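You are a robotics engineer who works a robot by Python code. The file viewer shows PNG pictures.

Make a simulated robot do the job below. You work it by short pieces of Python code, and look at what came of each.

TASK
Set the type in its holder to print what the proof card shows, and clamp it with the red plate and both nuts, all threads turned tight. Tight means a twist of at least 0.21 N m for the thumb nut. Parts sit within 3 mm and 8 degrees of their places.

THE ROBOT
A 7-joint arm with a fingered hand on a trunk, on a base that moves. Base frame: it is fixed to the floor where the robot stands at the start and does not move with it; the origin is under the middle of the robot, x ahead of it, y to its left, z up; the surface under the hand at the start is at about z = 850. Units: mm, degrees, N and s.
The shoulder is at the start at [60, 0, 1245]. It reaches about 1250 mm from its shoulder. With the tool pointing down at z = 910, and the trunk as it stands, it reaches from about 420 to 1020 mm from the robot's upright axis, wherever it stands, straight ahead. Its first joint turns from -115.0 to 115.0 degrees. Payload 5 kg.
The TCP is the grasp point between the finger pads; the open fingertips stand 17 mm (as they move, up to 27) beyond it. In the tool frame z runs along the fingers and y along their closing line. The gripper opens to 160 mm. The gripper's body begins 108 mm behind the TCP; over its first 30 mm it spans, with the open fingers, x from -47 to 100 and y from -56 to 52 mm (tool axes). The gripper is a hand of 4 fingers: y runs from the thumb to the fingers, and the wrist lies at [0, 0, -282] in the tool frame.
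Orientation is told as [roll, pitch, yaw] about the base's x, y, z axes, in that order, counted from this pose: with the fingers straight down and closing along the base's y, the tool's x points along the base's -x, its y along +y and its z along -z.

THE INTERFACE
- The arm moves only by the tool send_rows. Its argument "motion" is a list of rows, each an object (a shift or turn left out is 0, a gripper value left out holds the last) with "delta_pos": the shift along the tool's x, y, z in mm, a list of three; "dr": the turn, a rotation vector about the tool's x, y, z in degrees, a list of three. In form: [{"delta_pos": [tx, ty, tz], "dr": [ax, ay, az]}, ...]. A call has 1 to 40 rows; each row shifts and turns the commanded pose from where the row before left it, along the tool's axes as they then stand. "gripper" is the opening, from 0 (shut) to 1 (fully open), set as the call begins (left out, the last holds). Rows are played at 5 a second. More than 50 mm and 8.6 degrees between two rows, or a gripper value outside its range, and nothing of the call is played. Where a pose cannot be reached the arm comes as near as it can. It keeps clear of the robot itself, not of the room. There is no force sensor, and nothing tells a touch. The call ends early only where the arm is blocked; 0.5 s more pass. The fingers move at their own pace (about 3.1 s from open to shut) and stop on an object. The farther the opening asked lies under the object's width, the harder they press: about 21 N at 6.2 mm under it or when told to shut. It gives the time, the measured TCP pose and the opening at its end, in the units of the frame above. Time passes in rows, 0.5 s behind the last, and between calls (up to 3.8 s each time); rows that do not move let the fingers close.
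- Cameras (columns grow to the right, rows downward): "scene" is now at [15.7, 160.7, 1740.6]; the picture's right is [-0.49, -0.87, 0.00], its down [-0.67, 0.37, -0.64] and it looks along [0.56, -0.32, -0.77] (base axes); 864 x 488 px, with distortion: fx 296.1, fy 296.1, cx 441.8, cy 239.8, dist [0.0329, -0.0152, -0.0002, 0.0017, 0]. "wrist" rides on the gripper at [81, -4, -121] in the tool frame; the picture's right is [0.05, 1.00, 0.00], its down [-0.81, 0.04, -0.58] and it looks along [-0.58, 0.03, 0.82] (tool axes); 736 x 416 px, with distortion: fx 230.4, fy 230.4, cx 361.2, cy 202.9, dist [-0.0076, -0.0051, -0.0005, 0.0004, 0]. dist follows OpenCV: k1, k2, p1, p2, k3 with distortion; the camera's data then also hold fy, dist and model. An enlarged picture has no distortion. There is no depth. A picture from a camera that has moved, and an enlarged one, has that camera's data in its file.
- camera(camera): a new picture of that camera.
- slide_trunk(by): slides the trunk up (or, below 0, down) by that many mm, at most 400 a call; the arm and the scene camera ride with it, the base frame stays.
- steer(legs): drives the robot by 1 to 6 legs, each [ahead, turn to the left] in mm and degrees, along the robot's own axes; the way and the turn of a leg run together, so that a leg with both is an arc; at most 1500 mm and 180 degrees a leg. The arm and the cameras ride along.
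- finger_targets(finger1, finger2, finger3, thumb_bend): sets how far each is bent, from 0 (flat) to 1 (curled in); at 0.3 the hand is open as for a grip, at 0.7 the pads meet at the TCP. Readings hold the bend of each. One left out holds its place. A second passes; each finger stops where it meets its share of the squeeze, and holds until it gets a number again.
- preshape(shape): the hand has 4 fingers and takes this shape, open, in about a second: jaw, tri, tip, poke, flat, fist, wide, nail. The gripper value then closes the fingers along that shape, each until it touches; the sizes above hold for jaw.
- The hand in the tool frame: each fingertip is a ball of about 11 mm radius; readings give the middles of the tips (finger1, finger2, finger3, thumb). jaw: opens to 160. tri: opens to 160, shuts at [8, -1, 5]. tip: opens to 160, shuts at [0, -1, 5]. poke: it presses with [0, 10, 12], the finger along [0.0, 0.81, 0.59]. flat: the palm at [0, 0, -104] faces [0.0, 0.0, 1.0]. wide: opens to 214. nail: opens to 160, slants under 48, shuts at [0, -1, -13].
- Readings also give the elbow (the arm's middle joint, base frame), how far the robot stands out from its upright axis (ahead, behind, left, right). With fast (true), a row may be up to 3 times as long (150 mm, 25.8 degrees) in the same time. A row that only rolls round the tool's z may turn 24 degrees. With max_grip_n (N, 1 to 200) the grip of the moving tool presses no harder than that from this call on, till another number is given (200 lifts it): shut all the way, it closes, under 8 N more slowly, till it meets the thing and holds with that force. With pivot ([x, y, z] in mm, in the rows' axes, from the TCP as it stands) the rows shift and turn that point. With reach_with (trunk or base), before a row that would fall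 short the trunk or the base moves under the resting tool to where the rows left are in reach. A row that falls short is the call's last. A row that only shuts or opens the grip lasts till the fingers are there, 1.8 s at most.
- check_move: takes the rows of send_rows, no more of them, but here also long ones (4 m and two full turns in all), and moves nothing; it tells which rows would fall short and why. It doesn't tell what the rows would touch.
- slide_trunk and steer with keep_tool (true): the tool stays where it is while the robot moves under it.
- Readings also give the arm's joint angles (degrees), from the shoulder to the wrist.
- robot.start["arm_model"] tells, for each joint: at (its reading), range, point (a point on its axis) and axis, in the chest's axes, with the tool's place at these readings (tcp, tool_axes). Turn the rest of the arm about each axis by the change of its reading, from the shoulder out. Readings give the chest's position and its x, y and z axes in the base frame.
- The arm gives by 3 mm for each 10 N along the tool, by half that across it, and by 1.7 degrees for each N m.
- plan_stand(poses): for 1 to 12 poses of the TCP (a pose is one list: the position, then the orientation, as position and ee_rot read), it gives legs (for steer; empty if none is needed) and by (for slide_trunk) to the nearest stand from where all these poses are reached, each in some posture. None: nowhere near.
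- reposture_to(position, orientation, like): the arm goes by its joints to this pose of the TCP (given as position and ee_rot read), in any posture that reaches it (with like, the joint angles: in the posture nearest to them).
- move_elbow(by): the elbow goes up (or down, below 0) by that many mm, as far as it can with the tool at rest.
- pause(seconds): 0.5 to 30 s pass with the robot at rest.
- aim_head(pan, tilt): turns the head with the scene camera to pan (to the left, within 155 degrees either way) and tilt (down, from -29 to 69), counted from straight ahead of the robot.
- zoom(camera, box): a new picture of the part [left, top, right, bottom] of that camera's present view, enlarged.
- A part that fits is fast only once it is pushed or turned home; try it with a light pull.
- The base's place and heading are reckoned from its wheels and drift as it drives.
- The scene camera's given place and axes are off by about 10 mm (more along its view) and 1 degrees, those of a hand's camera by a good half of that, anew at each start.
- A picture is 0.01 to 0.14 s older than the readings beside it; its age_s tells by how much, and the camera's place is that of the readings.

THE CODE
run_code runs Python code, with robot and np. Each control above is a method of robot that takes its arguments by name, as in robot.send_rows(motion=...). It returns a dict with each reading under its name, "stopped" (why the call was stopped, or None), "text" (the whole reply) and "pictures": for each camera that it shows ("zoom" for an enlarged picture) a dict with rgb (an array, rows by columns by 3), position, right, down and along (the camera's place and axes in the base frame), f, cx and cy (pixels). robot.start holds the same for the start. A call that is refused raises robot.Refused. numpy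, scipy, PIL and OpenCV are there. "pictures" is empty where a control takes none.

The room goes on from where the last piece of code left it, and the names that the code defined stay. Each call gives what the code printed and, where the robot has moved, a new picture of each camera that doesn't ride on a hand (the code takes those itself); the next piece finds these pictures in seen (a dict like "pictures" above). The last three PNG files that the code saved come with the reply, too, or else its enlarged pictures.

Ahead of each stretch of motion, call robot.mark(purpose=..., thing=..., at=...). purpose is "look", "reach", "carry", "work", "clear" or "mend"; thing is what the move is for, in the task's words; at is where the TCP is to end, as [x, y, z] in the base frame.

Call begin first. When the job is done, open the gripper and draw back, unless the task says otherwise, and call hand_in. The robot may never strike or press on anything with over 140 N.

Request:
begin()

```text
The code runs in /workdir/runs/start0.
clock: 0.0
position: [560.8, -303.5, 1178.8]
ee_rot: [0.2, 0.0, 0.0]
grip_width: 160.2
shape: jaw
bend: [0.3, 0.3, 0.3, 0.3]
fingertips: [[30.2, 90.3, 7.0], [0.0, 90.5, 6.6], [-29.4, 89.6, 7.5], [0.3, -91.0, 3.9]]
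joint angles: [44.2, 18.4, 15.5, 109.6, -6.0, 52.8, -115.8]
elbow: [209.1, -129.8, 1703.6]
trunk travel left (down, up): [-600.0, 390.0]
robot x, y, heading: [0.4, 3.9, -0.0]
stands out: [628.0, 310.0, 350.0, 412.0]
chest position: [-0.6, -0.8, 1245.5]
chest axes: [[1.0, 0.0, -0.0001], [0.0, 1.0, 0.0001], [0.0001, -0.0001, 1.0]]
head pan, tilt: [-29.3, 49.9]
at 0 s; pictures: scene
```

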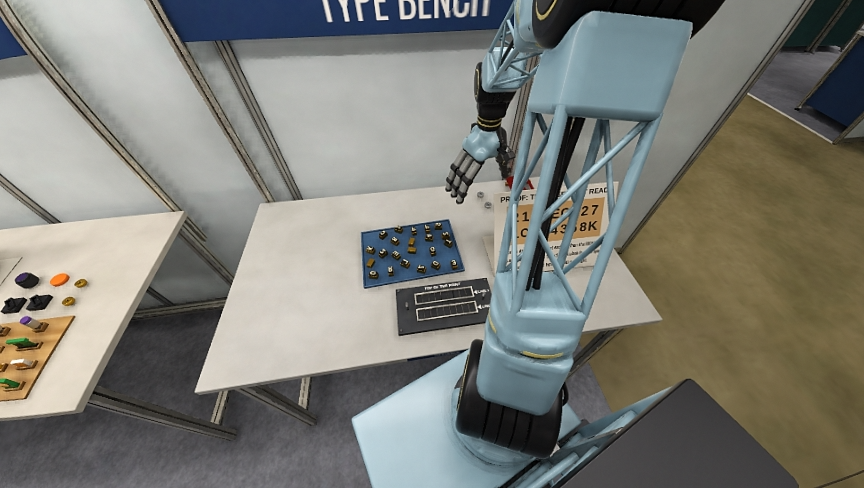

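```python
import numpy as np, cv2
from PIL import Image
print(robot.start.keys())
print(robot.start["arm_model"])
def save(p,name):
    Image.fromarray(p['rgb']).save(name)
r=robot.zoom(camera="scene",box=[350,205,480,300]); save(r['pictures']['zoom'],'a.png')
print(r['text'])
r=robot.zoom(camera="scene",box=[460,160,640,290]); save(r['pictures']['zoom'],'b.png')
r=robot.camera(camera="wrist"); save(r['pictures']['wrist'],'c.png')
print(r['text'])
print({k:v for k,v in r['pictures']['wrist'].items() if k!='rgb'})
```

```text
dict_keys(['stopped', 'text', 'clock', 'position', 'ee_rot', 'grip_width', 'shape', 'bend', 'fingertips', 'joint angles', 'elbow', 'trunk travel left (down, up)', 'robot x, y, heading', 'stands out', 'chest position', 'chest axes', 'head pan, tilt', 'pictures', 'arm_model'])
{'at': [44.19, 18.4, 15.52, 109.6, -5.99, 52.77, -115.8], 'range': [[-112.0, 112.0], [-18.0, 155.0], [-147.0, 147.0], [2.0, 147.0], [-164.0, 164.0], [-115.0, 115.0], [-172.0, 172.0]], 'point': [[59.9, 0.1, -99.9], [59.9, 0.1, 0.1], [93.8, -32.9, 142.2], [209.3, -129.0, 460.6], [336.5, -195.4, 405.7], [561.3, -303.7, 216.2], [561.3, -303.7, 146.2]], 'axis': [[0.0001, -0.0001, -1.0], [0.697, 0.7171, 0.0], [0.2263, -0.2199, 0.9489], [0.4895, 0.8679, 0.0844], [0.7174, -0.3459, -0.6047], [0.4351, 0.9004, 0.0013], [0.0009, 0.001, -1.0]], 'slides': [False, False, False, False, False, False, False], 'tcp': [561.5, -303.5, -65.5], 'tool_axes': [[-1.0, -0.0001, -0.0009], [-0.0001, 1.0, 0.001], [0.0009, 0.001, -1.0]]}
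5.13 times; it has an f, cx and cy of its own
taken
{'position': array([ 481.4, -309.2, 1299.2]), 'right': array([-5.060e-02,  9.988e-01,  8.000e-04]), 'down': array([0.8148, 0.0407, 0.5783]), 'along': array([ 0.5774,  0.0299, -0.8159]), 'f': 230.4, 'cx': 361.2, 'cy': 202.9, 'fy': 230.4, 'dist': array([-0.0076, -0.0051, -0.0005,  0.0004,  0.    ]), 'model': 'radial', 'age_s': 0.027}
at 0 s; pictures: a.png, b.png, c.png
```

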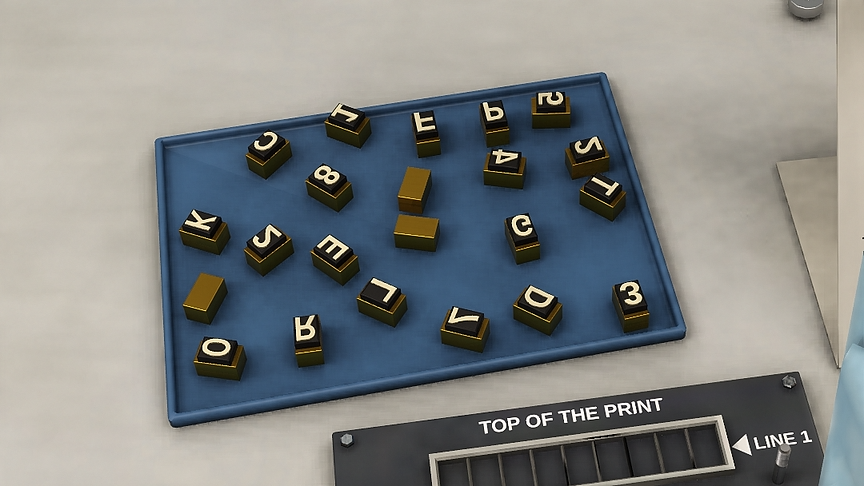

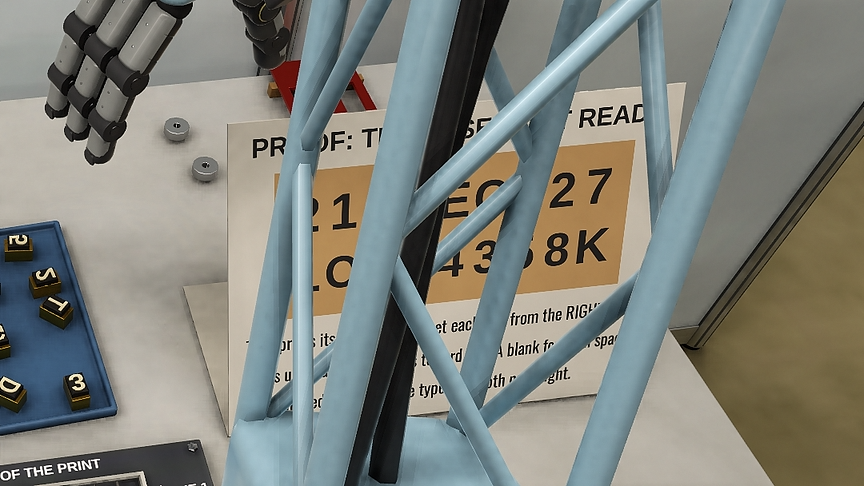

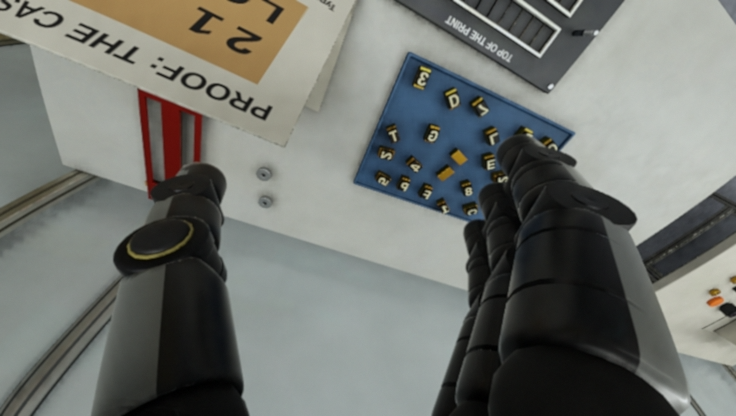

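```python
r=robot.zoom(camera="scene",box=[385,265,515,345]); save(r['pictures']['zoom'],'a.png')
print({k:v for k,v in r['pictures']['zoom'].items() if k!='rgb'})
r=robot.zoom(camera="wrist",box=[0,0,368,208]); save(r['pictures']['zoom'],'b.png')
r=robot.zoom(camera="wrist",box=[340,0,640,230]); save(r['pictures']['zoom'],'c.png')
print({k:v for k,v in robot.start['pictures']['scene'].items() if k!='rgb'})
```

```text
{'position': array([  15.7,  160.7, 1740.6]), 'right': array([-0.4896, -0.8719,  0.    ]), 'down': array([-0.6673,  0.3747, -0.6436]), 'along': array([ 0.5612, -0.3151, -0.7653]), 'f': 1808.2, 'cx': 382.7, 'cy': -153.6, 'age_s': 0.045}
{'position': array([  15.7,  160.7, 1740.6]), 'right': array([-0.4896, -0.8719,  0.    ]), 'down': array([-0.6673,  0.3747, -0.6436]), 'along': array([ 0.5612, -0.3151, -0.7653]), 'f': 296.1, 'cx': 441.8, 'cy': 239.8, 'fy': 296.1, 'dist': array([ 0.0329, -0.0152, -0.0002,  0.0017,  0.    ]), 'model': 'radial', 'age_s': 0.045}
at 0 s; pictures: a.png, b.png, c.png
```

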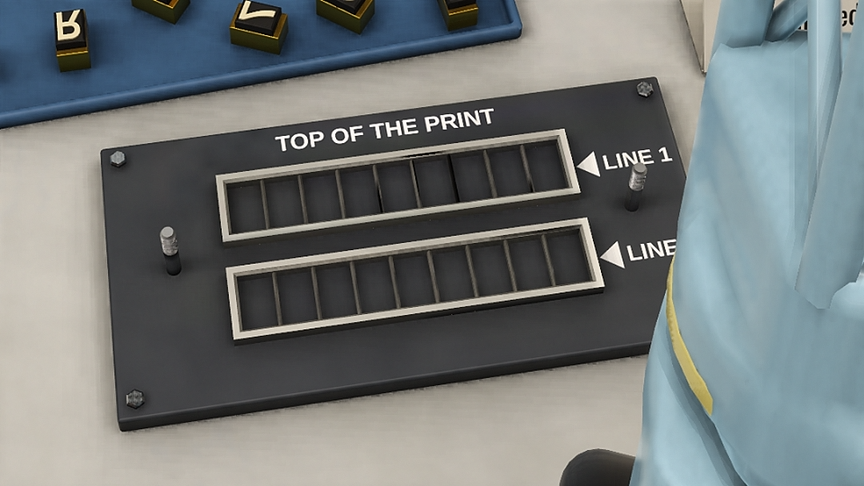

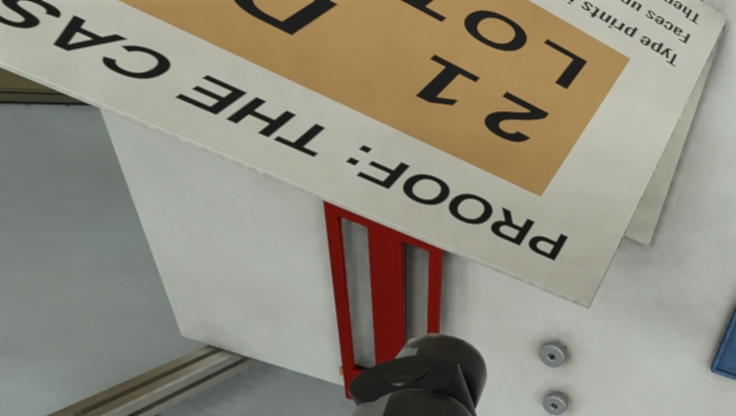

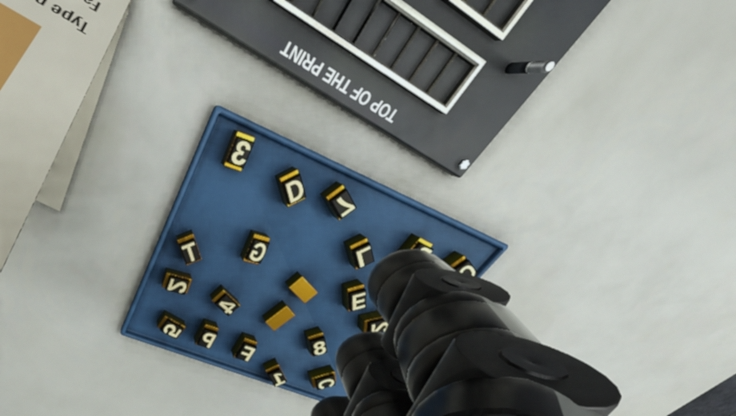

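```python
from scipy.spatial.transform import Rotation as Rot
def camR(p): return np.array([p['right'],p['down'],p['along']],float)
def Kof(p): return np.array([[p['f'],0,p['cx']],[0,p.get('fy',p['f']),p['cy']],[0,0,1.]])
def proj(p,P):
    P=np.atleast_2d(np.array(P,float)); c=(P-p['position'])@camR(p).T
    x=c[:,0]/c[:,2]; y=c[:,1]/c[:,2]
    d=p.get('dist')
    if d is not None:
        r2=x*x+y*y; k=1+d[0]*r2+d[1]*r2*r2
        x,y=x*k+2*d[2]*x*y+d[3]*(r2+2*x*x), y*k+d[2]*(r2+2*y*y)+2*d[3]*x*y
    return np.c_[x*p['f']+p['cx'],y*p.get('fy',p['f'])+p['cy']]
def ray(p,uv):
    uv=np.atleast_2d(np.array(uv,float))
    d=p.get('dist')
    if d is not None:
        n=cv2.undistortPointsIter(uv.reshape(-1,1,2),Kof(p),np.array(d,float),None,None,(3,50,1e-9)).reshape(-1,2)
    else: n=(uv-[p['cx'],p['cy']])/p['f']
    v=np.c_[n,np.ones(len(n))]@camR(p)
    return v/np.linalg.norm(v,axis=1)[:,None]
def back(p,uv,z):
    v=ray(p,uv); t=(z-p['position'][2])/v[:,2]
    return p['position']+v*t[:,None]
def tri(obs):
    A=np.zeros((3,3));b=np.zeros(3)
    for p,uv in obs:
        v=ray(p,uv)[0];M=np.eye(3)-np.outer(v,v);A+=M;b+=M@p['position']
    X=np.linalg.solve(A,b)
    return X,[np.linalg.norm(np.cross(X-p['position'],ray(p,uv)[0])).round(2) for p,uv in obs]
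np.set_printoptions(precision=2,suppress=True,linewidth=150)
S0=robot.start['pictures']['scene']
print(back(S0,[[197,392],[260,204],[661,320],[361,232],[450,219],[465,270],[363,288],[397,289],[399,335],[487,278],[481,195],[488,205],[510,180],[495,195],[617,182],[495,275]],850))
zT=robot.zoom(camera="scene",box=[355,212,471,292])['pictures']['zoom']; save(zT,'a.png')
zT1=robot.zoom(camera="scene",box=[358,220,418,290])['pictures']['zoom']
zH=robot.zoom(camera="scene",box=[385,265,515,345])['pictures']['zoom']
W0=robot.camera(camera="wrist")['pictures']['wrist']
print(zT['f'],zT['rgb'].shape,zT1['f'],zT1['rgb'].shape)
def ortho(p,c,ang,w,h,z,s=4):
    # picture's up = direction ang (deg) in base
    a=np.radians(ang); up=np.array([np.cos(a),np.sin(a),0]); rt=np.array([np.sin(a),-np.cos(a),0])
    u,v=np.meshgrid((np.arange(int(w*s))-w*s/2)/s,(np.arange(int(h*s))-h*s/2)/s)
    P=np.array([c[0],c[1],z])+u[...,None]*rt-v[...,None]*up
    uv=proj(p,P.reshape(-1,3)).reshape(u.shape+(2,)).astype(np.float32)
    return cv2.remap(p['rgb'],uv[...,0],uv[...,1],cv2.INTER_CUBIC)
Image.fromarray(ortho(zT,back(S0,[413,253],868)[0],-21,320,240,868,4)).save('b.png')
Image.fromarray(ortho(zH,back(S0,[447,305],868)[0],-21,320,180,868,4)).save('c.png')
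```

```text
[[  523.8    639.45   850.  ]
 [ 1231.63   382.56   850.  ]
 [   41.66  -646.63   850.  ]
 [  863.26    56.85   850.  ]
 [  750.97  -291.39   850.  ]
 [  503.26  -209.25   850.  ]
 [  612.49   137.64   850.  ]
 [  551.27    37.09   850.  ]
 [  398.83    97.27   850.  ]
 [  436.42  -258.93   850.  ]
 [  811.93  -488.28   850.  ]
 [  742.92  -478.13   850.  ]
 [  832.56  -666.29   850.  ]
 [  781.06  -542.86   850.  ]
 [  576.76 -1084.25   850.  ]
 [  432.91  -291.03   850.  ]]
1802.2 (486, 864, 3) 2057.4 (486, 864, 3)
at 0 s; pictures: a.png, b.png, c.png
```

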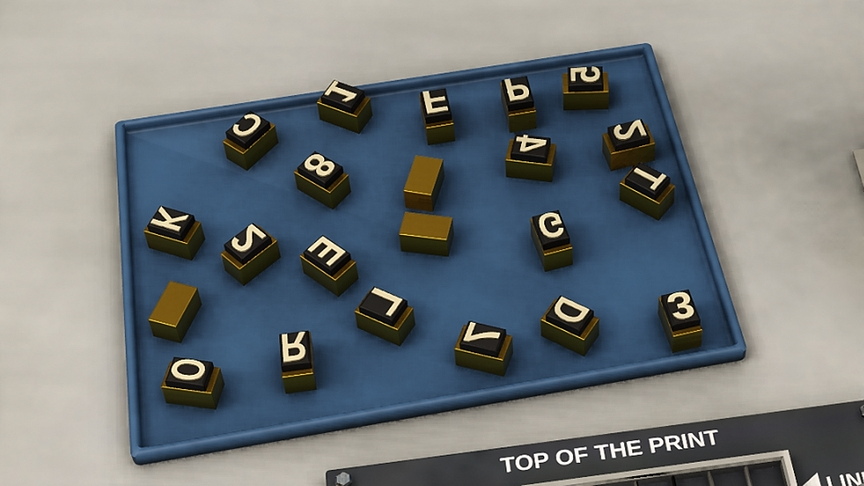

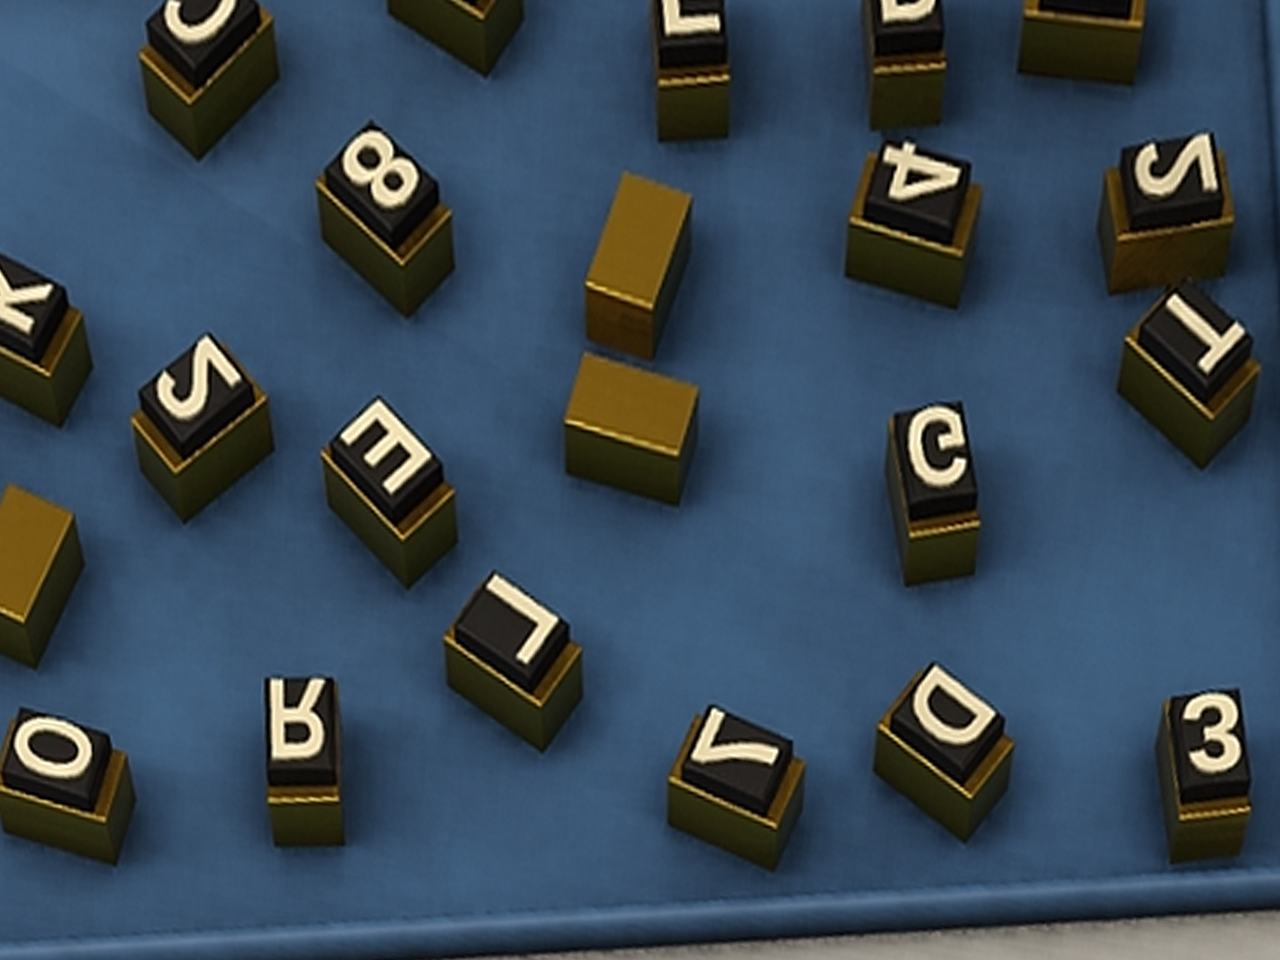

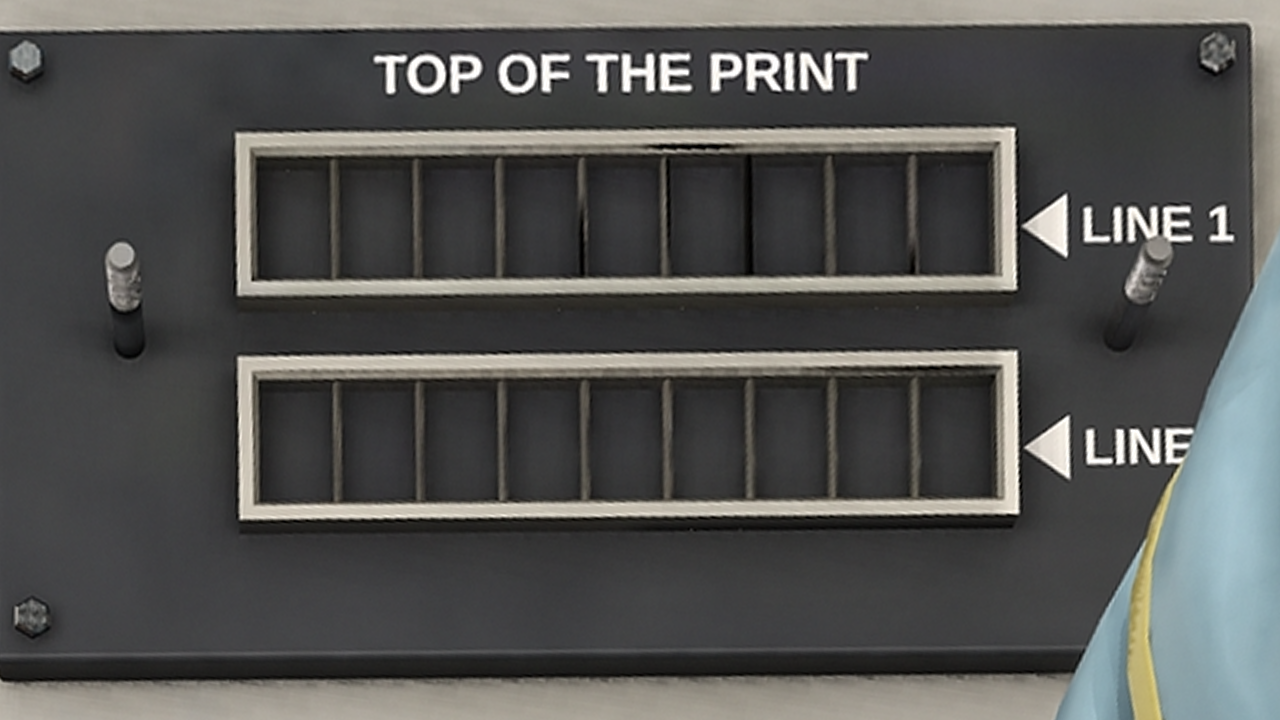

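```python
zW=robot.zoom(camera="wrist",box=[340,0,640,230])['pictures']['zoom']
print(zW['f'],zW['cx'],zW['cy'])
for n,a,b in [('tray BR',(zT,[746,352]),(zW,[217,106])),('tray TR',(zT,[650,44]),(zW,[122,333])),('tray BL',(zT,[134,458]),(zW,[508,244])),
              ('3',(zT,[681,304]),(zW,[239,152])),('D',(zT,[571,309]),(zW,[291,191])),('G',(zT,[551,225]),(zW,[255,250])),('8',(zT,[320,165]),(zW,[317,344])),
              ('bolt TL',(zH,[118,157]),(zW,[466,164])),('stud top',(zH,[168,230]),(zW,[551,66])),('rim TL',(zH,[217,175]),(zW,[446,113])),('rim BL',(zH,[223,242]),(zW,[485,62]))]:
    print(n,tri([a,b]))
zN=robot.zoom(camera="scene",box=[462,165,542,215])['pictures']['zoom']; save(zN,'a.png')
zW2=robot.zoom(camera="wrist",box=[130,80,300,220])['pictures']['zoom']; save(zW2,'b.png')
zC=robot.zoom(camera="scene",box=[490,175,630,280])['pictures']['zoom']; save(zC,'c.png')
```

```text
398.3 133.6 367.7
tray BR (array([ 501.7 , -219.92,  838.29]), [np.float64(10.96), np.float64(10.96)])
tray TR (array([ 776.31, -307.88,  809.84]), [np.float64(7.49), np.float64(7.49)])
tray BL (array([612.33, 132.29, 843.67]), [np.float64(4.46), np.float64(4.46)])
3 (array([ 538.37, -195.41,  857.78]), [np.float64(11.3), np.float64(11.3)])
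D (array([ 570.48, -134.82,  854.74]), [np.float64(9.19), np.float64(9.19)])
G (array([ 637.03, -156.34,  848.05]), [np.float64(9.42), np.float64(9.42)])
8 (array([756.72, -46.9 , 847.84]), [np.float64(6.07), np.float64(6.07)])
bolt TL (array([534.22,  33.66, 853.28]), [np.float64(6.23), np.float64(6.23)])
stud top (array([456.86,  33.75, 894.84]), [np.float64(7.01), np.float64(7.01)])
rim TL (array([493.71,  -9.95, 857.06]), [np.float64(7.61), np.float64(7.61)])
rim BL (array([454.92,   4.94, 857.93]), [np.float64(7.77), np.float64(7.77)])
at 0 s; pictures: a.png, b.png, c.png
```

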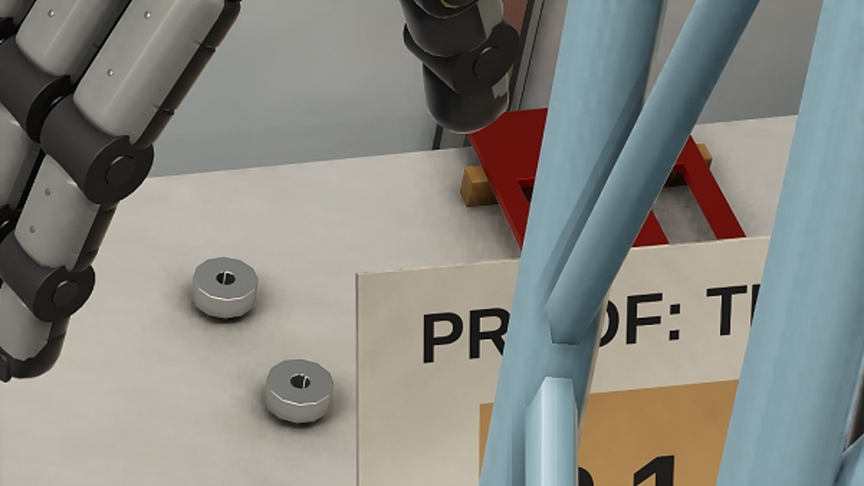

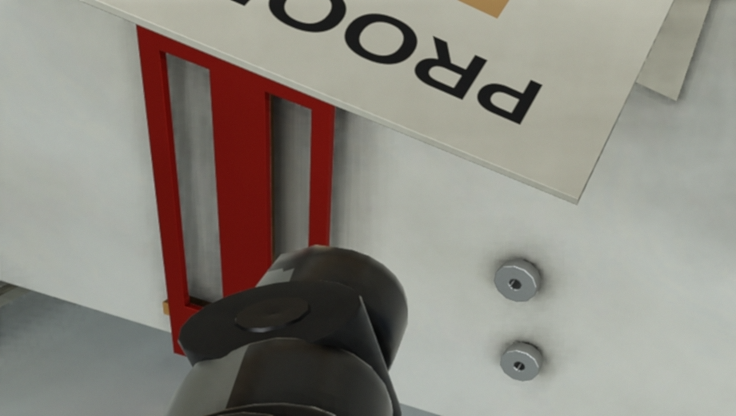

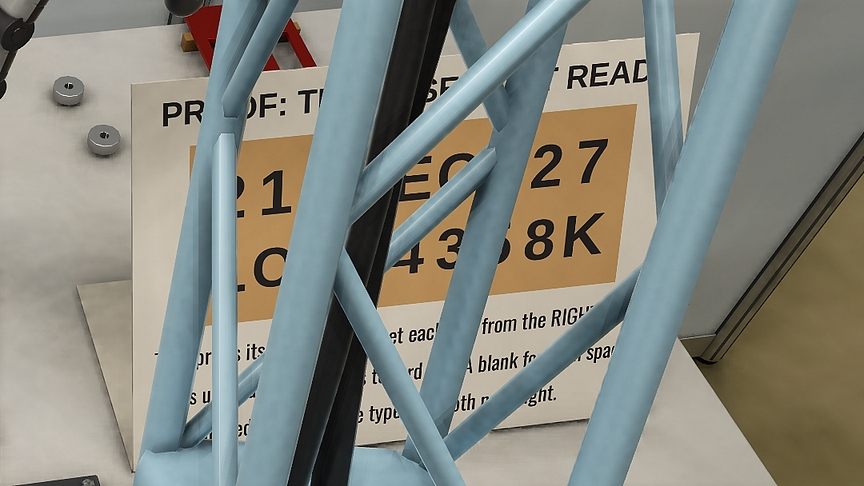

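```python
for n,a,b in [('card TL',(zC,[132,83]),(zW2,[578,203])),('nut near',(zN,[300,381]),(zW2,[515,284])),('nut far',(zN,[226,278]),(zW2,[519,366])),('foot corner',(zC,[77,285]),(zW2,[677,99]))]:
    print(n,tri([a,b]))
print(back(zC,[[699,33]],1070), back(zC,[[133,470],[590,418]],850))
Image.fromarray(ortho(zT,back(S0,[413,253],868)[0],-21,420,320,876,3.5)).save('b.png')
print(robot.check_move(motion=[{"delta_pos":[-100,250,200],"dr":[0,0,111]}])['text'])
print(robot.plan_stand(poses=[[410,-190,880,0,0,-111],[420,-100,880,0,0,-111],[460,30,900,0,0,-111],[812,-488,870,0,0,-111],[800,0,880,0,0,-200]]))
```

```text
card TL (array([ 581.15, -371.45, 1082.26]), [np.float64(12.68), np.float64(12.68)])
nut near (array([ 772.5 , -523.8 ,  804.05]), [np.float64(14.42), np.float64(14.42)])
nut far (array([ 894.47, -565.52,  753.98]), [np.float64(11.59), np.float64(11.59)])
foot corner (array([ 611.03, -377.45,  825.33]), [np.float64(13.44), np.float64(13.44)])
[[ 437.16 -783.23 1070.  ]] [[ 428.85 -285.81  850.  ]
 [ 291.93 -628.84  850.  ]]
every row is in reach
fingertips at the last pose, as now bent (base frame): [[757.0, -58.0, 973.0], [746.0, -86.0, 973.0], [735.0, -114.0, 973.0], [576.0, -20.0, 976.0]]
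{'stopped': None, 'text': 'legs: [[0.0, -90.0], [150.0, 0.0], [0.0, 90.0]]\nby: 0.0', 'legs': [[0.0, -90.0], [150.0, 0.0], [0.0, 90.0]], 'by': 0.0, 'pictures': {}}
at 0 s; pictures: scene, b.png
```

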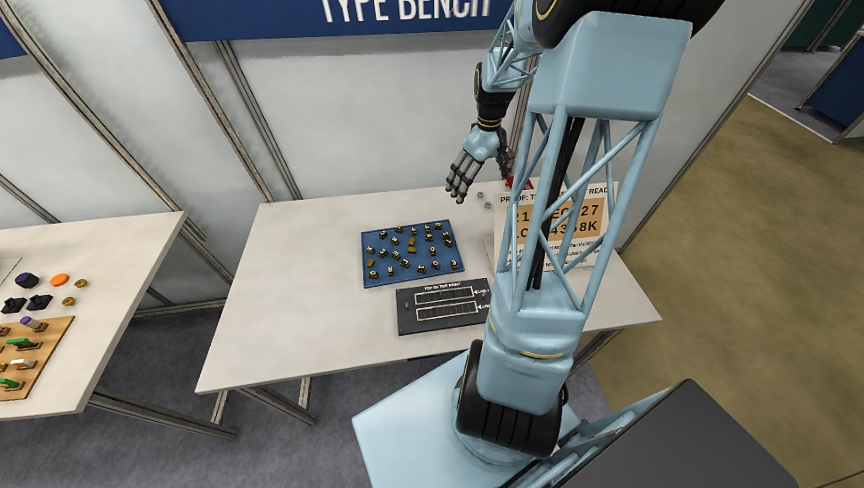

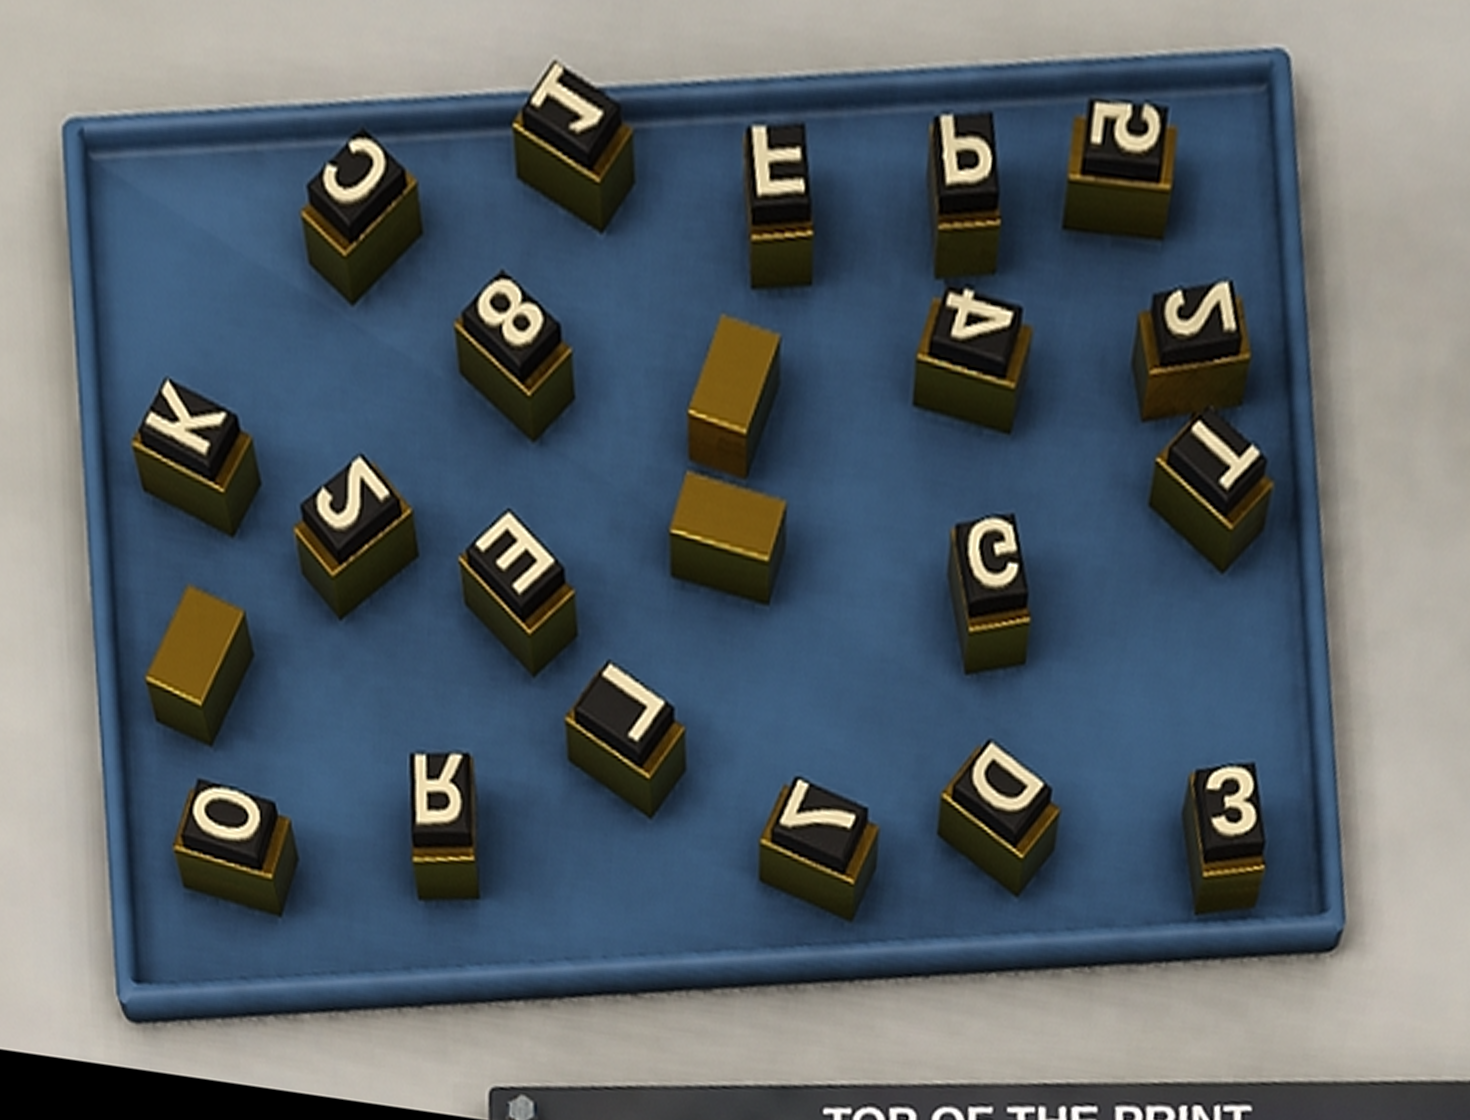

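```python
R0=np.diag([-1.,1,-1])
def Rtool(rpy): return Rot.from_euler('xyz',rpy,degrees=True).as_matrix()@R0
def Ryaw(y): return Rtool([0,0,y])
cmd={'p':np.array(robot.start['position'],float),'R':Rtool(robot.start['ee_rot']),'yaw':0.}
def rows_to(poses,p=None,R=None):
    p=cmd['p'].copy() if p is None else p; R=cmd['R'].copy() if R is None else R
    rows=[]
    for P,Rn in poses:
        rows.append({'delta_pos':[float(x) for x in R.T@(np.array(P)-p)],'dr':[float(x) for x in Rot.from_matrix(R.T@Rn).as_rotvec(degrees=True)]})
        p=np.array(P,float);R=Rn
    return rows
def chk(pts):
    poses=[(p,Ryaw(y)) for p,y in pts]
    print(robot.check_move(motion=rows_to(poses))['text'])
for P in ([410,-190,880],[420,-100,880],[440,-20,880],[400,-100,880],[380,-100,880],[812,-488,870],[850,-500,870],[800,0,880]):
    print(P); chk([([600,-100,1100],-111),(P,-111)])
    print(robot.plan_stand(poses=[P+[0,0,-111]])['text'])
```

```text
[410, -190, 880]
every row is in reach
fingertips at the last pose, as now bent (base frame): [[506.0, -195.0, 873.0], [495.0, -223.0, 873.0], [484.0, -251.0, 873.0], [325.0, -158.0, 876.0]]
legs: []
by: 0.0
[420, -100, 880]
every row is in reach
fingertips at the last pose, as now bent (base frame): [[516.0, -105.0, 873.0], [505.0, -133.0, 873.0], [494.0, -161.0, 873.0], [335.0, -68.0, 876.0]]
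legs: []
by: 0.0
[440, -20, 880]
every row is in reach
fingertips at the last pose, as now bent (base frame): [[536.0, -25.0, 873.0], [525.0, -53.0, 873.0], [514.0, -81.0, 873.0], [355.0, 12.0, 876.0]]
legs: []
by: 0.0
[400, -100, 880]
every row is in reach
fingertips at the last pose, as now bent (base frame): [[496.0, -105.0, 873.0], [485.0, -133.0, 873.0], [474.0, -161.0, 873.0], [315.0, -68.0, 876.0]]
legs: []
by: 0.0
[380, -100, 880]
would fall short: row 2 (row 2: joint 4 at its end (1 is at the shoulder); short by 23.0 mm and 0.0 degrees; the last pose is in reach with the trunk moved by 50.0 mm; with reach_with the robot looks for a place from which the rows are in reach)
fingertips at the last pose, as now bent (base frame): [[476.0, -105.0, 873.0], [465.0, -133.0, 873.0], [454.0, -161.0, 873.0], [295.0, -68.0, 876.0]]
legs: []
by: 100.0
[812, -488, 870]
every row is in reach
fingertips at the last pose, as now bent (base frame): [[908.0, -493.0, 864.0], [897.0, -521.0, 864.0], [886.0, -549.0, 864.0], [727.0, -456.0, 867.0]]
legs: [[0.0, -26.6], [167.7, 0.0], [0.0, 26.6]]
by: 0.0
[850, -500, 870]
every row is in reach
fingertips at the last pose, as now bent (base frame): [[946.0, -505.0, 864.0], [935.0, -533.0, 864.0], [924.0, -561.0, 864.0], [765.0, -468.0, 867.0]]
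legs: [[0.0, -26.6], [167.7, 0.0], [0.0, 26.6]]
by: 0.0
[800, 0, 880]
every row is in reach
fingertips at the last pose, as now bent (base frame): [[896.0, -5.0, 873.0], [885.0, -33.0, 873.0], [874.0, -61.0, 873.0], [715.0, 32.0, 876.0]]
legs: []
by: 0.0
at 0 s; pictures: scene
```

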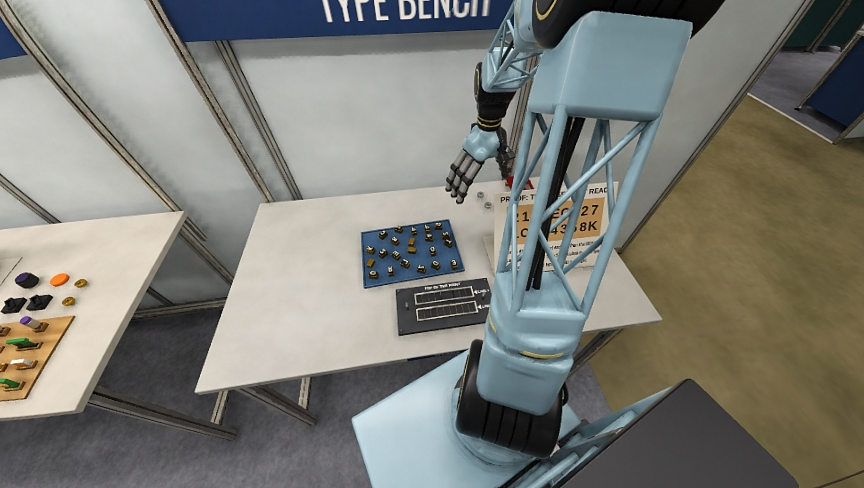

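```python
LOG=[]   # all readings
def upd(r):
    global last
    last=r; LOG.append({k:v for k,v in r.items() if k not in('pictures','text')})
    return r
def show(r=None):
    r=r or last
    print('t',r.get('clock'),'pos',r['position'],'rot',r['ee_rot'],'w',r['grip_width'],'stopped',r['stopped'],'| cmd',cmd['p'],round(cmd['yaw'],2))
def path(way,step=45.,ystep=8.4):
    """way: list of (pos,yaw); straight pieces"""
    poses=[];p=cmd['p'].copy();y=cmd['yaw']
    for w in way:
        P,Y=np.array(w[0],float),w[1]; st=w[2] if len(w)>2 else step
        n=int(max(1,np.ceil(np.linalg.norm(P-p)/st),np.ceil(abs(Y-y)/ystep)))
        for i in range(1,n+1): poses.append((p+(P-p)*i/n,y+(Y-y)*i/n))
        p,y=P,Y
    return poses
def play(poses,**kw):
    rows=rows_to([(P,Ryaw(Y)) for P,Y in poses])
    r=robot.send_rows(motion=rows,**kw)
    cmd['p']=np.array(poses[-1][0],float);cmd['yaw']=poses[-1][1];cmd['R']=Ryaw(cmd['yaw'])
    upd(r); return r
def go(way,step=45.,ystep=8.4,**kw): return play(path(way,step,ystep),**kw)
robot.mark(purpose="reach",thing="type 2",at=[640,-150,1050])
r=upd(robot.slide_trunk(by=150,keep_tool=True)); print(r['text'])
S1=robot.camera(camera="scene")['pictures']['scene']
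zC1=robot.zoom(camera="scene",box=[480,185,630,300])['pictures']['zoom']; save(zC1,'a.png')
r=upd(robot.preshape(shape='tip')); print(r['text'])
W1=robot.camera(camera="wrist")['pictures']['wrist']; save(W1,'b.png')
z=robot.zoom(camera="scene",box=[420,120,560,230])['pictures']['zoom']; save(z,'c.png')
```

```text
clock: 2.8
position: [560.9, -303.9, 1178.3]
ee_rot: [0.2, 0.0, 0.0]
grip_width: 160.2
shape: jaw
bend: [0.3, 0.3, 0.3, 0.3]
fingertips: [[30.7, 90.0, 5.9], [-0.1, 90.2, 5.7], [-30.1, 90.0, 6.3], [0.3, -91.0, 3.9]]
joint angles: [41.7, 29.9, 12.9, 114.9, -10.7, 36.3, -111.8]
elbow: [277.1, -185.4, 1807.7]
trunk travel left (down, up): [-750.0, 240.0]
robot x, y, heading: [0.4, 3.9, -0.0]
stands out: [628.0, 310.0, 350.0, 412.0]
chest position: [1.0, 0.5, 1394.7]
chest axes: [[1.0, 0.0, 0.0], [0.0, 1.0, 0.0002], [0.0, -0.0002, 1.0]]
head pan, tilt: [-29.3, 49.9]
clock: 3.7
position: [561.1, -303.7, 1178.8]
ee_rot: [0.2, 0.0, 0.0]
grip_width: 160.2
shape: tip
bend: [0.03, 0.3, 0.03, 0.27]
fingertips: [[29.6, 123.0, -12.7], [-0.1, 90.2, 5.7], [-30.7, 123.2, -13.0], [0.1, -92.5, 3.5]]
joint angles: [41.7, 29.8, 12.9, 114.9, -10.7, 36.4, -111.9]
elbow: [280.5, -182.5, 1806.3]
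trunk travel left (down, up): [-750.0, 240.0]
robot x, y, heading: [0.4, 3.9, -0.0]
stands out: [628.0, 310.0, 350.0, 412.0]
chest position: [1.1, 0.6, 1394.6]
chest axes: [[1.0, 0.0, -0.0001], [0.0, 1.0, 0.0001], [0.0001, -0.0001, 1.0]]
head pan, tilt: [-29.3, 49.9]
at 4 s; pictures: scene, a.png, b.png, c.png
```

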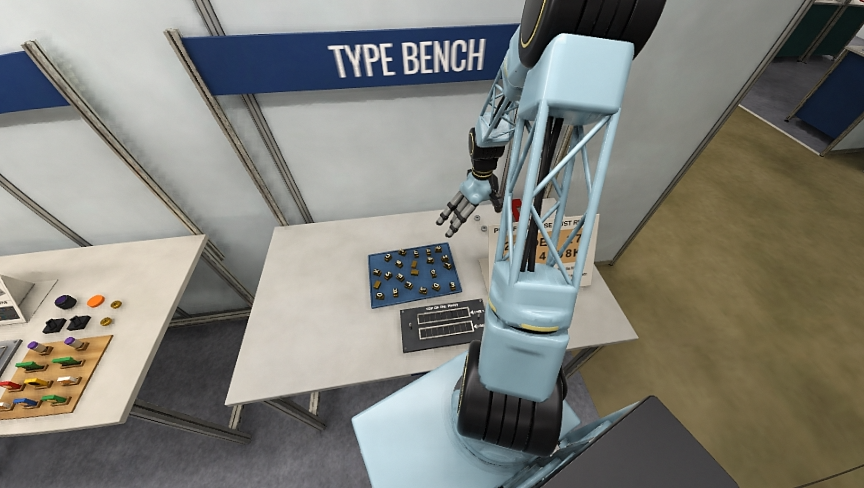

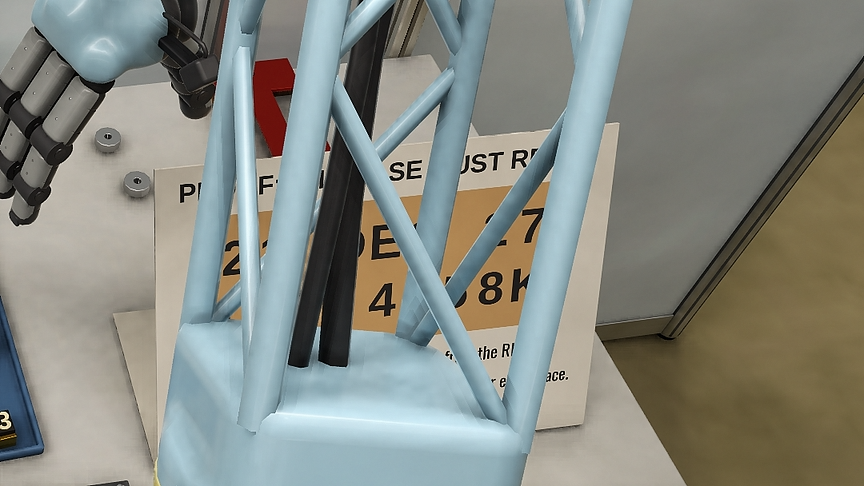

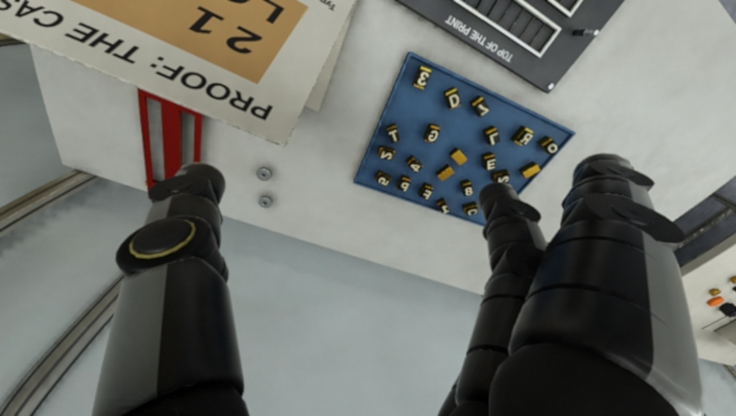

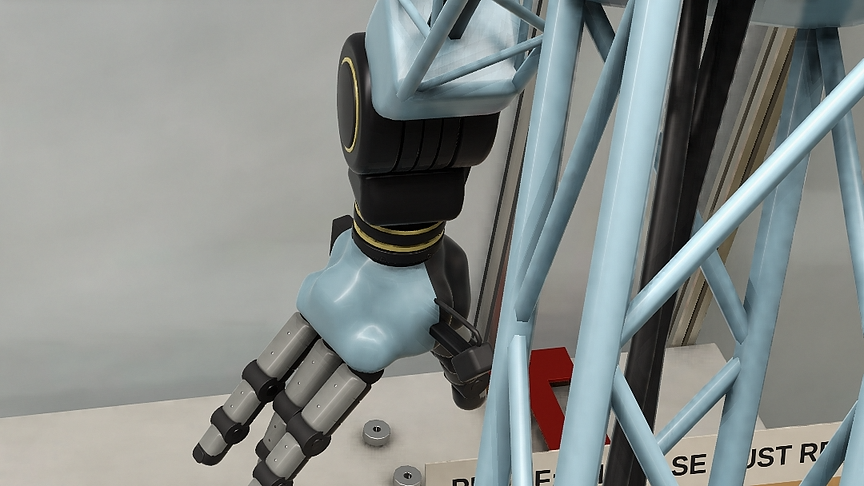

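```python
VIEWS=[]
def snap(name,boxes=()):
    p=robot.camera(camera="wrist")['pictures']['wrist']
    v={'name':name,'full':p,'pos':np.array(last['position']),'rot':np.array(last['ee_rot']),'tips':np.array(last['fingertips']),'cmdp':cmd['p'].copy(),'cmdyaw':cmd['yaw'],'z':[]}
    for b in boxes: v['z'].append(robot.zoom(camera="wrist",box=[int(x) for x in b])['pictures']['zoom'])
    VIEWS.append(v); return v
r=go([([600,-200,1160],-8),([640,-130,1060],-21)],gripper=0.28); print(r['text'])
v=snap('v1'); save(v['full'],'a.png')
```

```text
clock: 5.5
position: [640.2, -129.2, 1059.4]
ee_rot: [-0.2, 0.2, -21.3]
grip_width: 77.8
shape: tip
bend: [0.01, 0.55, 0.01, 0.47]
fingertips: [[30.2, 123.3, -13.4], [0.5, 41.0, 6.5], [-29.2, 123.8, -14.1], [-0.3, -57.7, 2.8]]
joint angles: [16.4, 41.5, 5.0, 113.6, -8.1, 25.4, -74.0]
elbow: [410.5, -98.1, 1741.7]
joints allow a turn about the tool's z of: [310.0, -150.0]
trunk travel left (down, up): [-750.0, 240.0]
robot x, y, heading: [0.4, 3.9, -0.0]
stands out: [729.0, 310.0, 350.0, 350.0]
chest position: [-1.5, -0.7, 1395.3]
chest axes: [[1.0, -0.0001, 0.0006], [0.0001, 1.0, 0.0004], [-0.0006, -0.0004, 1.0]]
head pan, tilt: [-29.3, 49.9]
at 6 s; pictures: scene, a.png
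```

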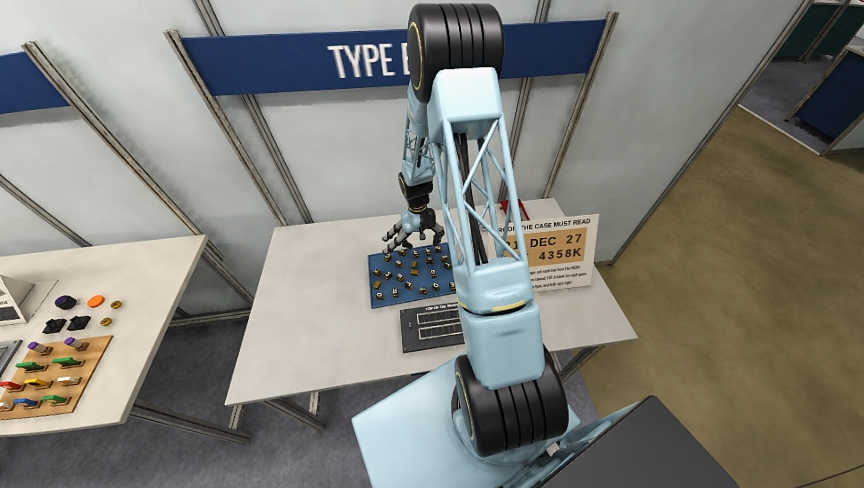

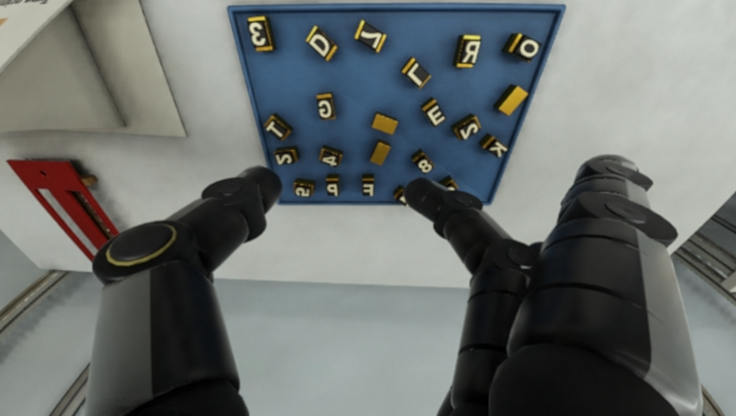

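```python
zC2=robot.zoom(camera="scene",box=[490,205,610,300])['pictures']['zoom']; save(zC2,'a.png')
r=robot.camera(camera="wrist"); print(r.keys()); print(r['text'])
z=robot.zoom(camera="scene",box=[365,195,475,275])['pictures']['zoom']; save(z,'b.png'); zS2=z
v=snap('v1b',[[210,0,590,215]]); save(v['z'][0],'c.png')
```

```text
dict_keys(['stopped', 'text', 'taken', 'pictures'])
taken
at 6 s; pictures: a.png, b.png, c.png
```

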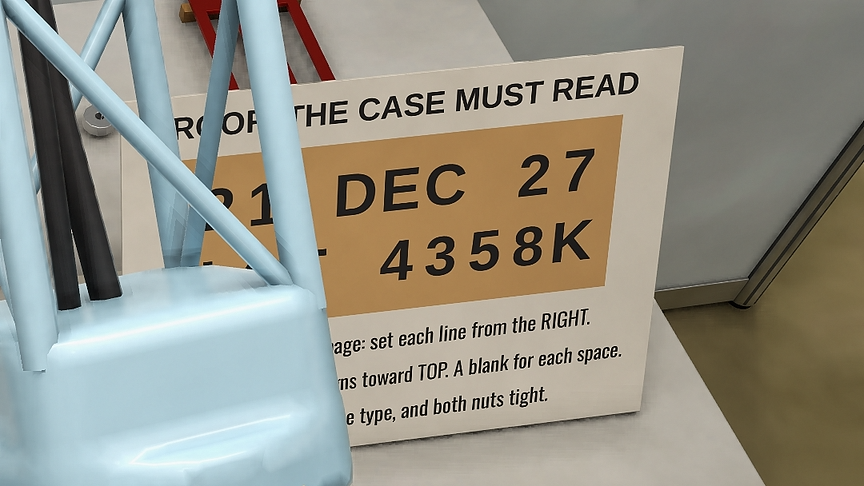

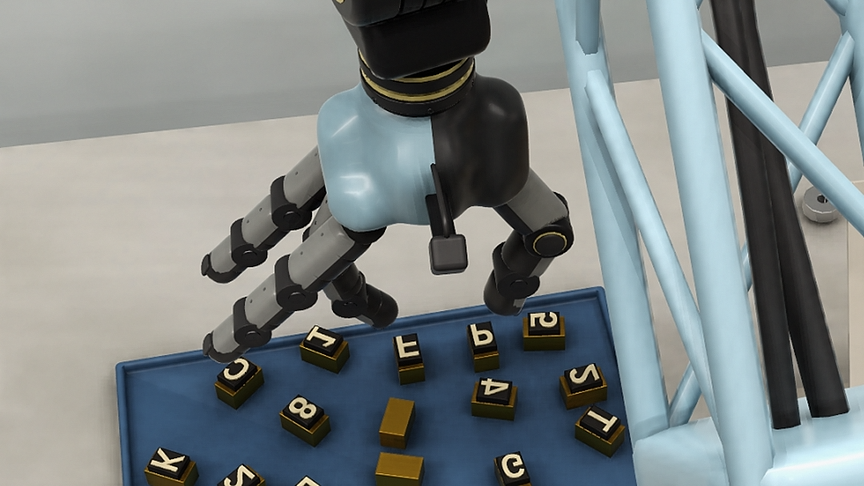

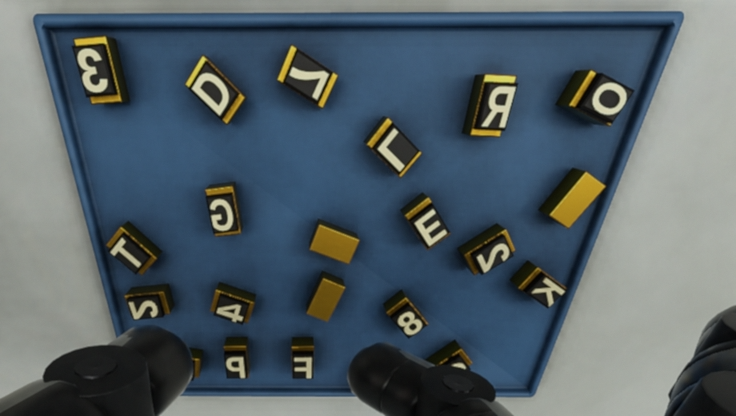

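```python
z=robot.zoom(camera="wrist",box=[150,130,570,368])['pictures']['zoom']; save(z,'a.png')
def toolcam(p,pos,rot):
    R=Rtool(rot); q=dict(p); q['position']=R.T@(p['position']-pos)
    for k in('right','down','along'): q[k]=R.T@p[k]
    return q
q=toolcam(z,np.array(last['position']),last['ee_rot']); print({k:v for k,v in q.items() if k!='rgb'})
s=5
yy,zz=np.meshgrid(np.arange(-110*s,110*s)/s,np.arange(-90*s,40*s)/s)
P=np.stack([0*yy,yy,zz],-1).reshape(-1,3)
qf=toolcam(VIEWS[-1]['full'],np.array(last['position']),last['ee_rot'])
uv=proj(qf,P).reshape(yy.shape+(2,)).astype(np.float32)
im=cv2.remap(qf['rgb'],uv[...,0],uv[...,1],cv2.INTER_CUBIC)
im=(255*(im/255.)**0.6).astype(np.uint8)
for y in range(-100,101,20): cv2.line(im,((y+110)*s,0),((y+110)*s,im.shape[0]),(255,0,0),1)
for y in range(-80,41,20): cv2.line(im,(0,(y+90)*s),(im.shape[1],(y+90)*s),(255,0,0),1)
Image.fromarray(im).save('b.png')
z2=robot.zoom(camera="scene",box=[385,215,455,260])['pictures']['zoom']; 
Image.fromarray((255*(z2['rgb']/255.)**0.6).astype(np.uint8)).save('c.png')
import subprocess; print(subprocess.run('fc-list | head -30; nproc',shell=True,capture_output=True,text=True).stdout)
```

```text
{'position': array([  80.01,   -4.4 , -120.11]), 'right': array([ 0.05,  1.  , -0.  ]), 'down': array([-0.82,  0.04, -0.58]), 'along': array([-0.58,  0.03,  0.82]), 'f': 394.9, 'cx': 370.6, 'cy': 126.2, 'age_s': 0.045}
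1
at 6 s; pictures: a.png, b.png, c.png
```

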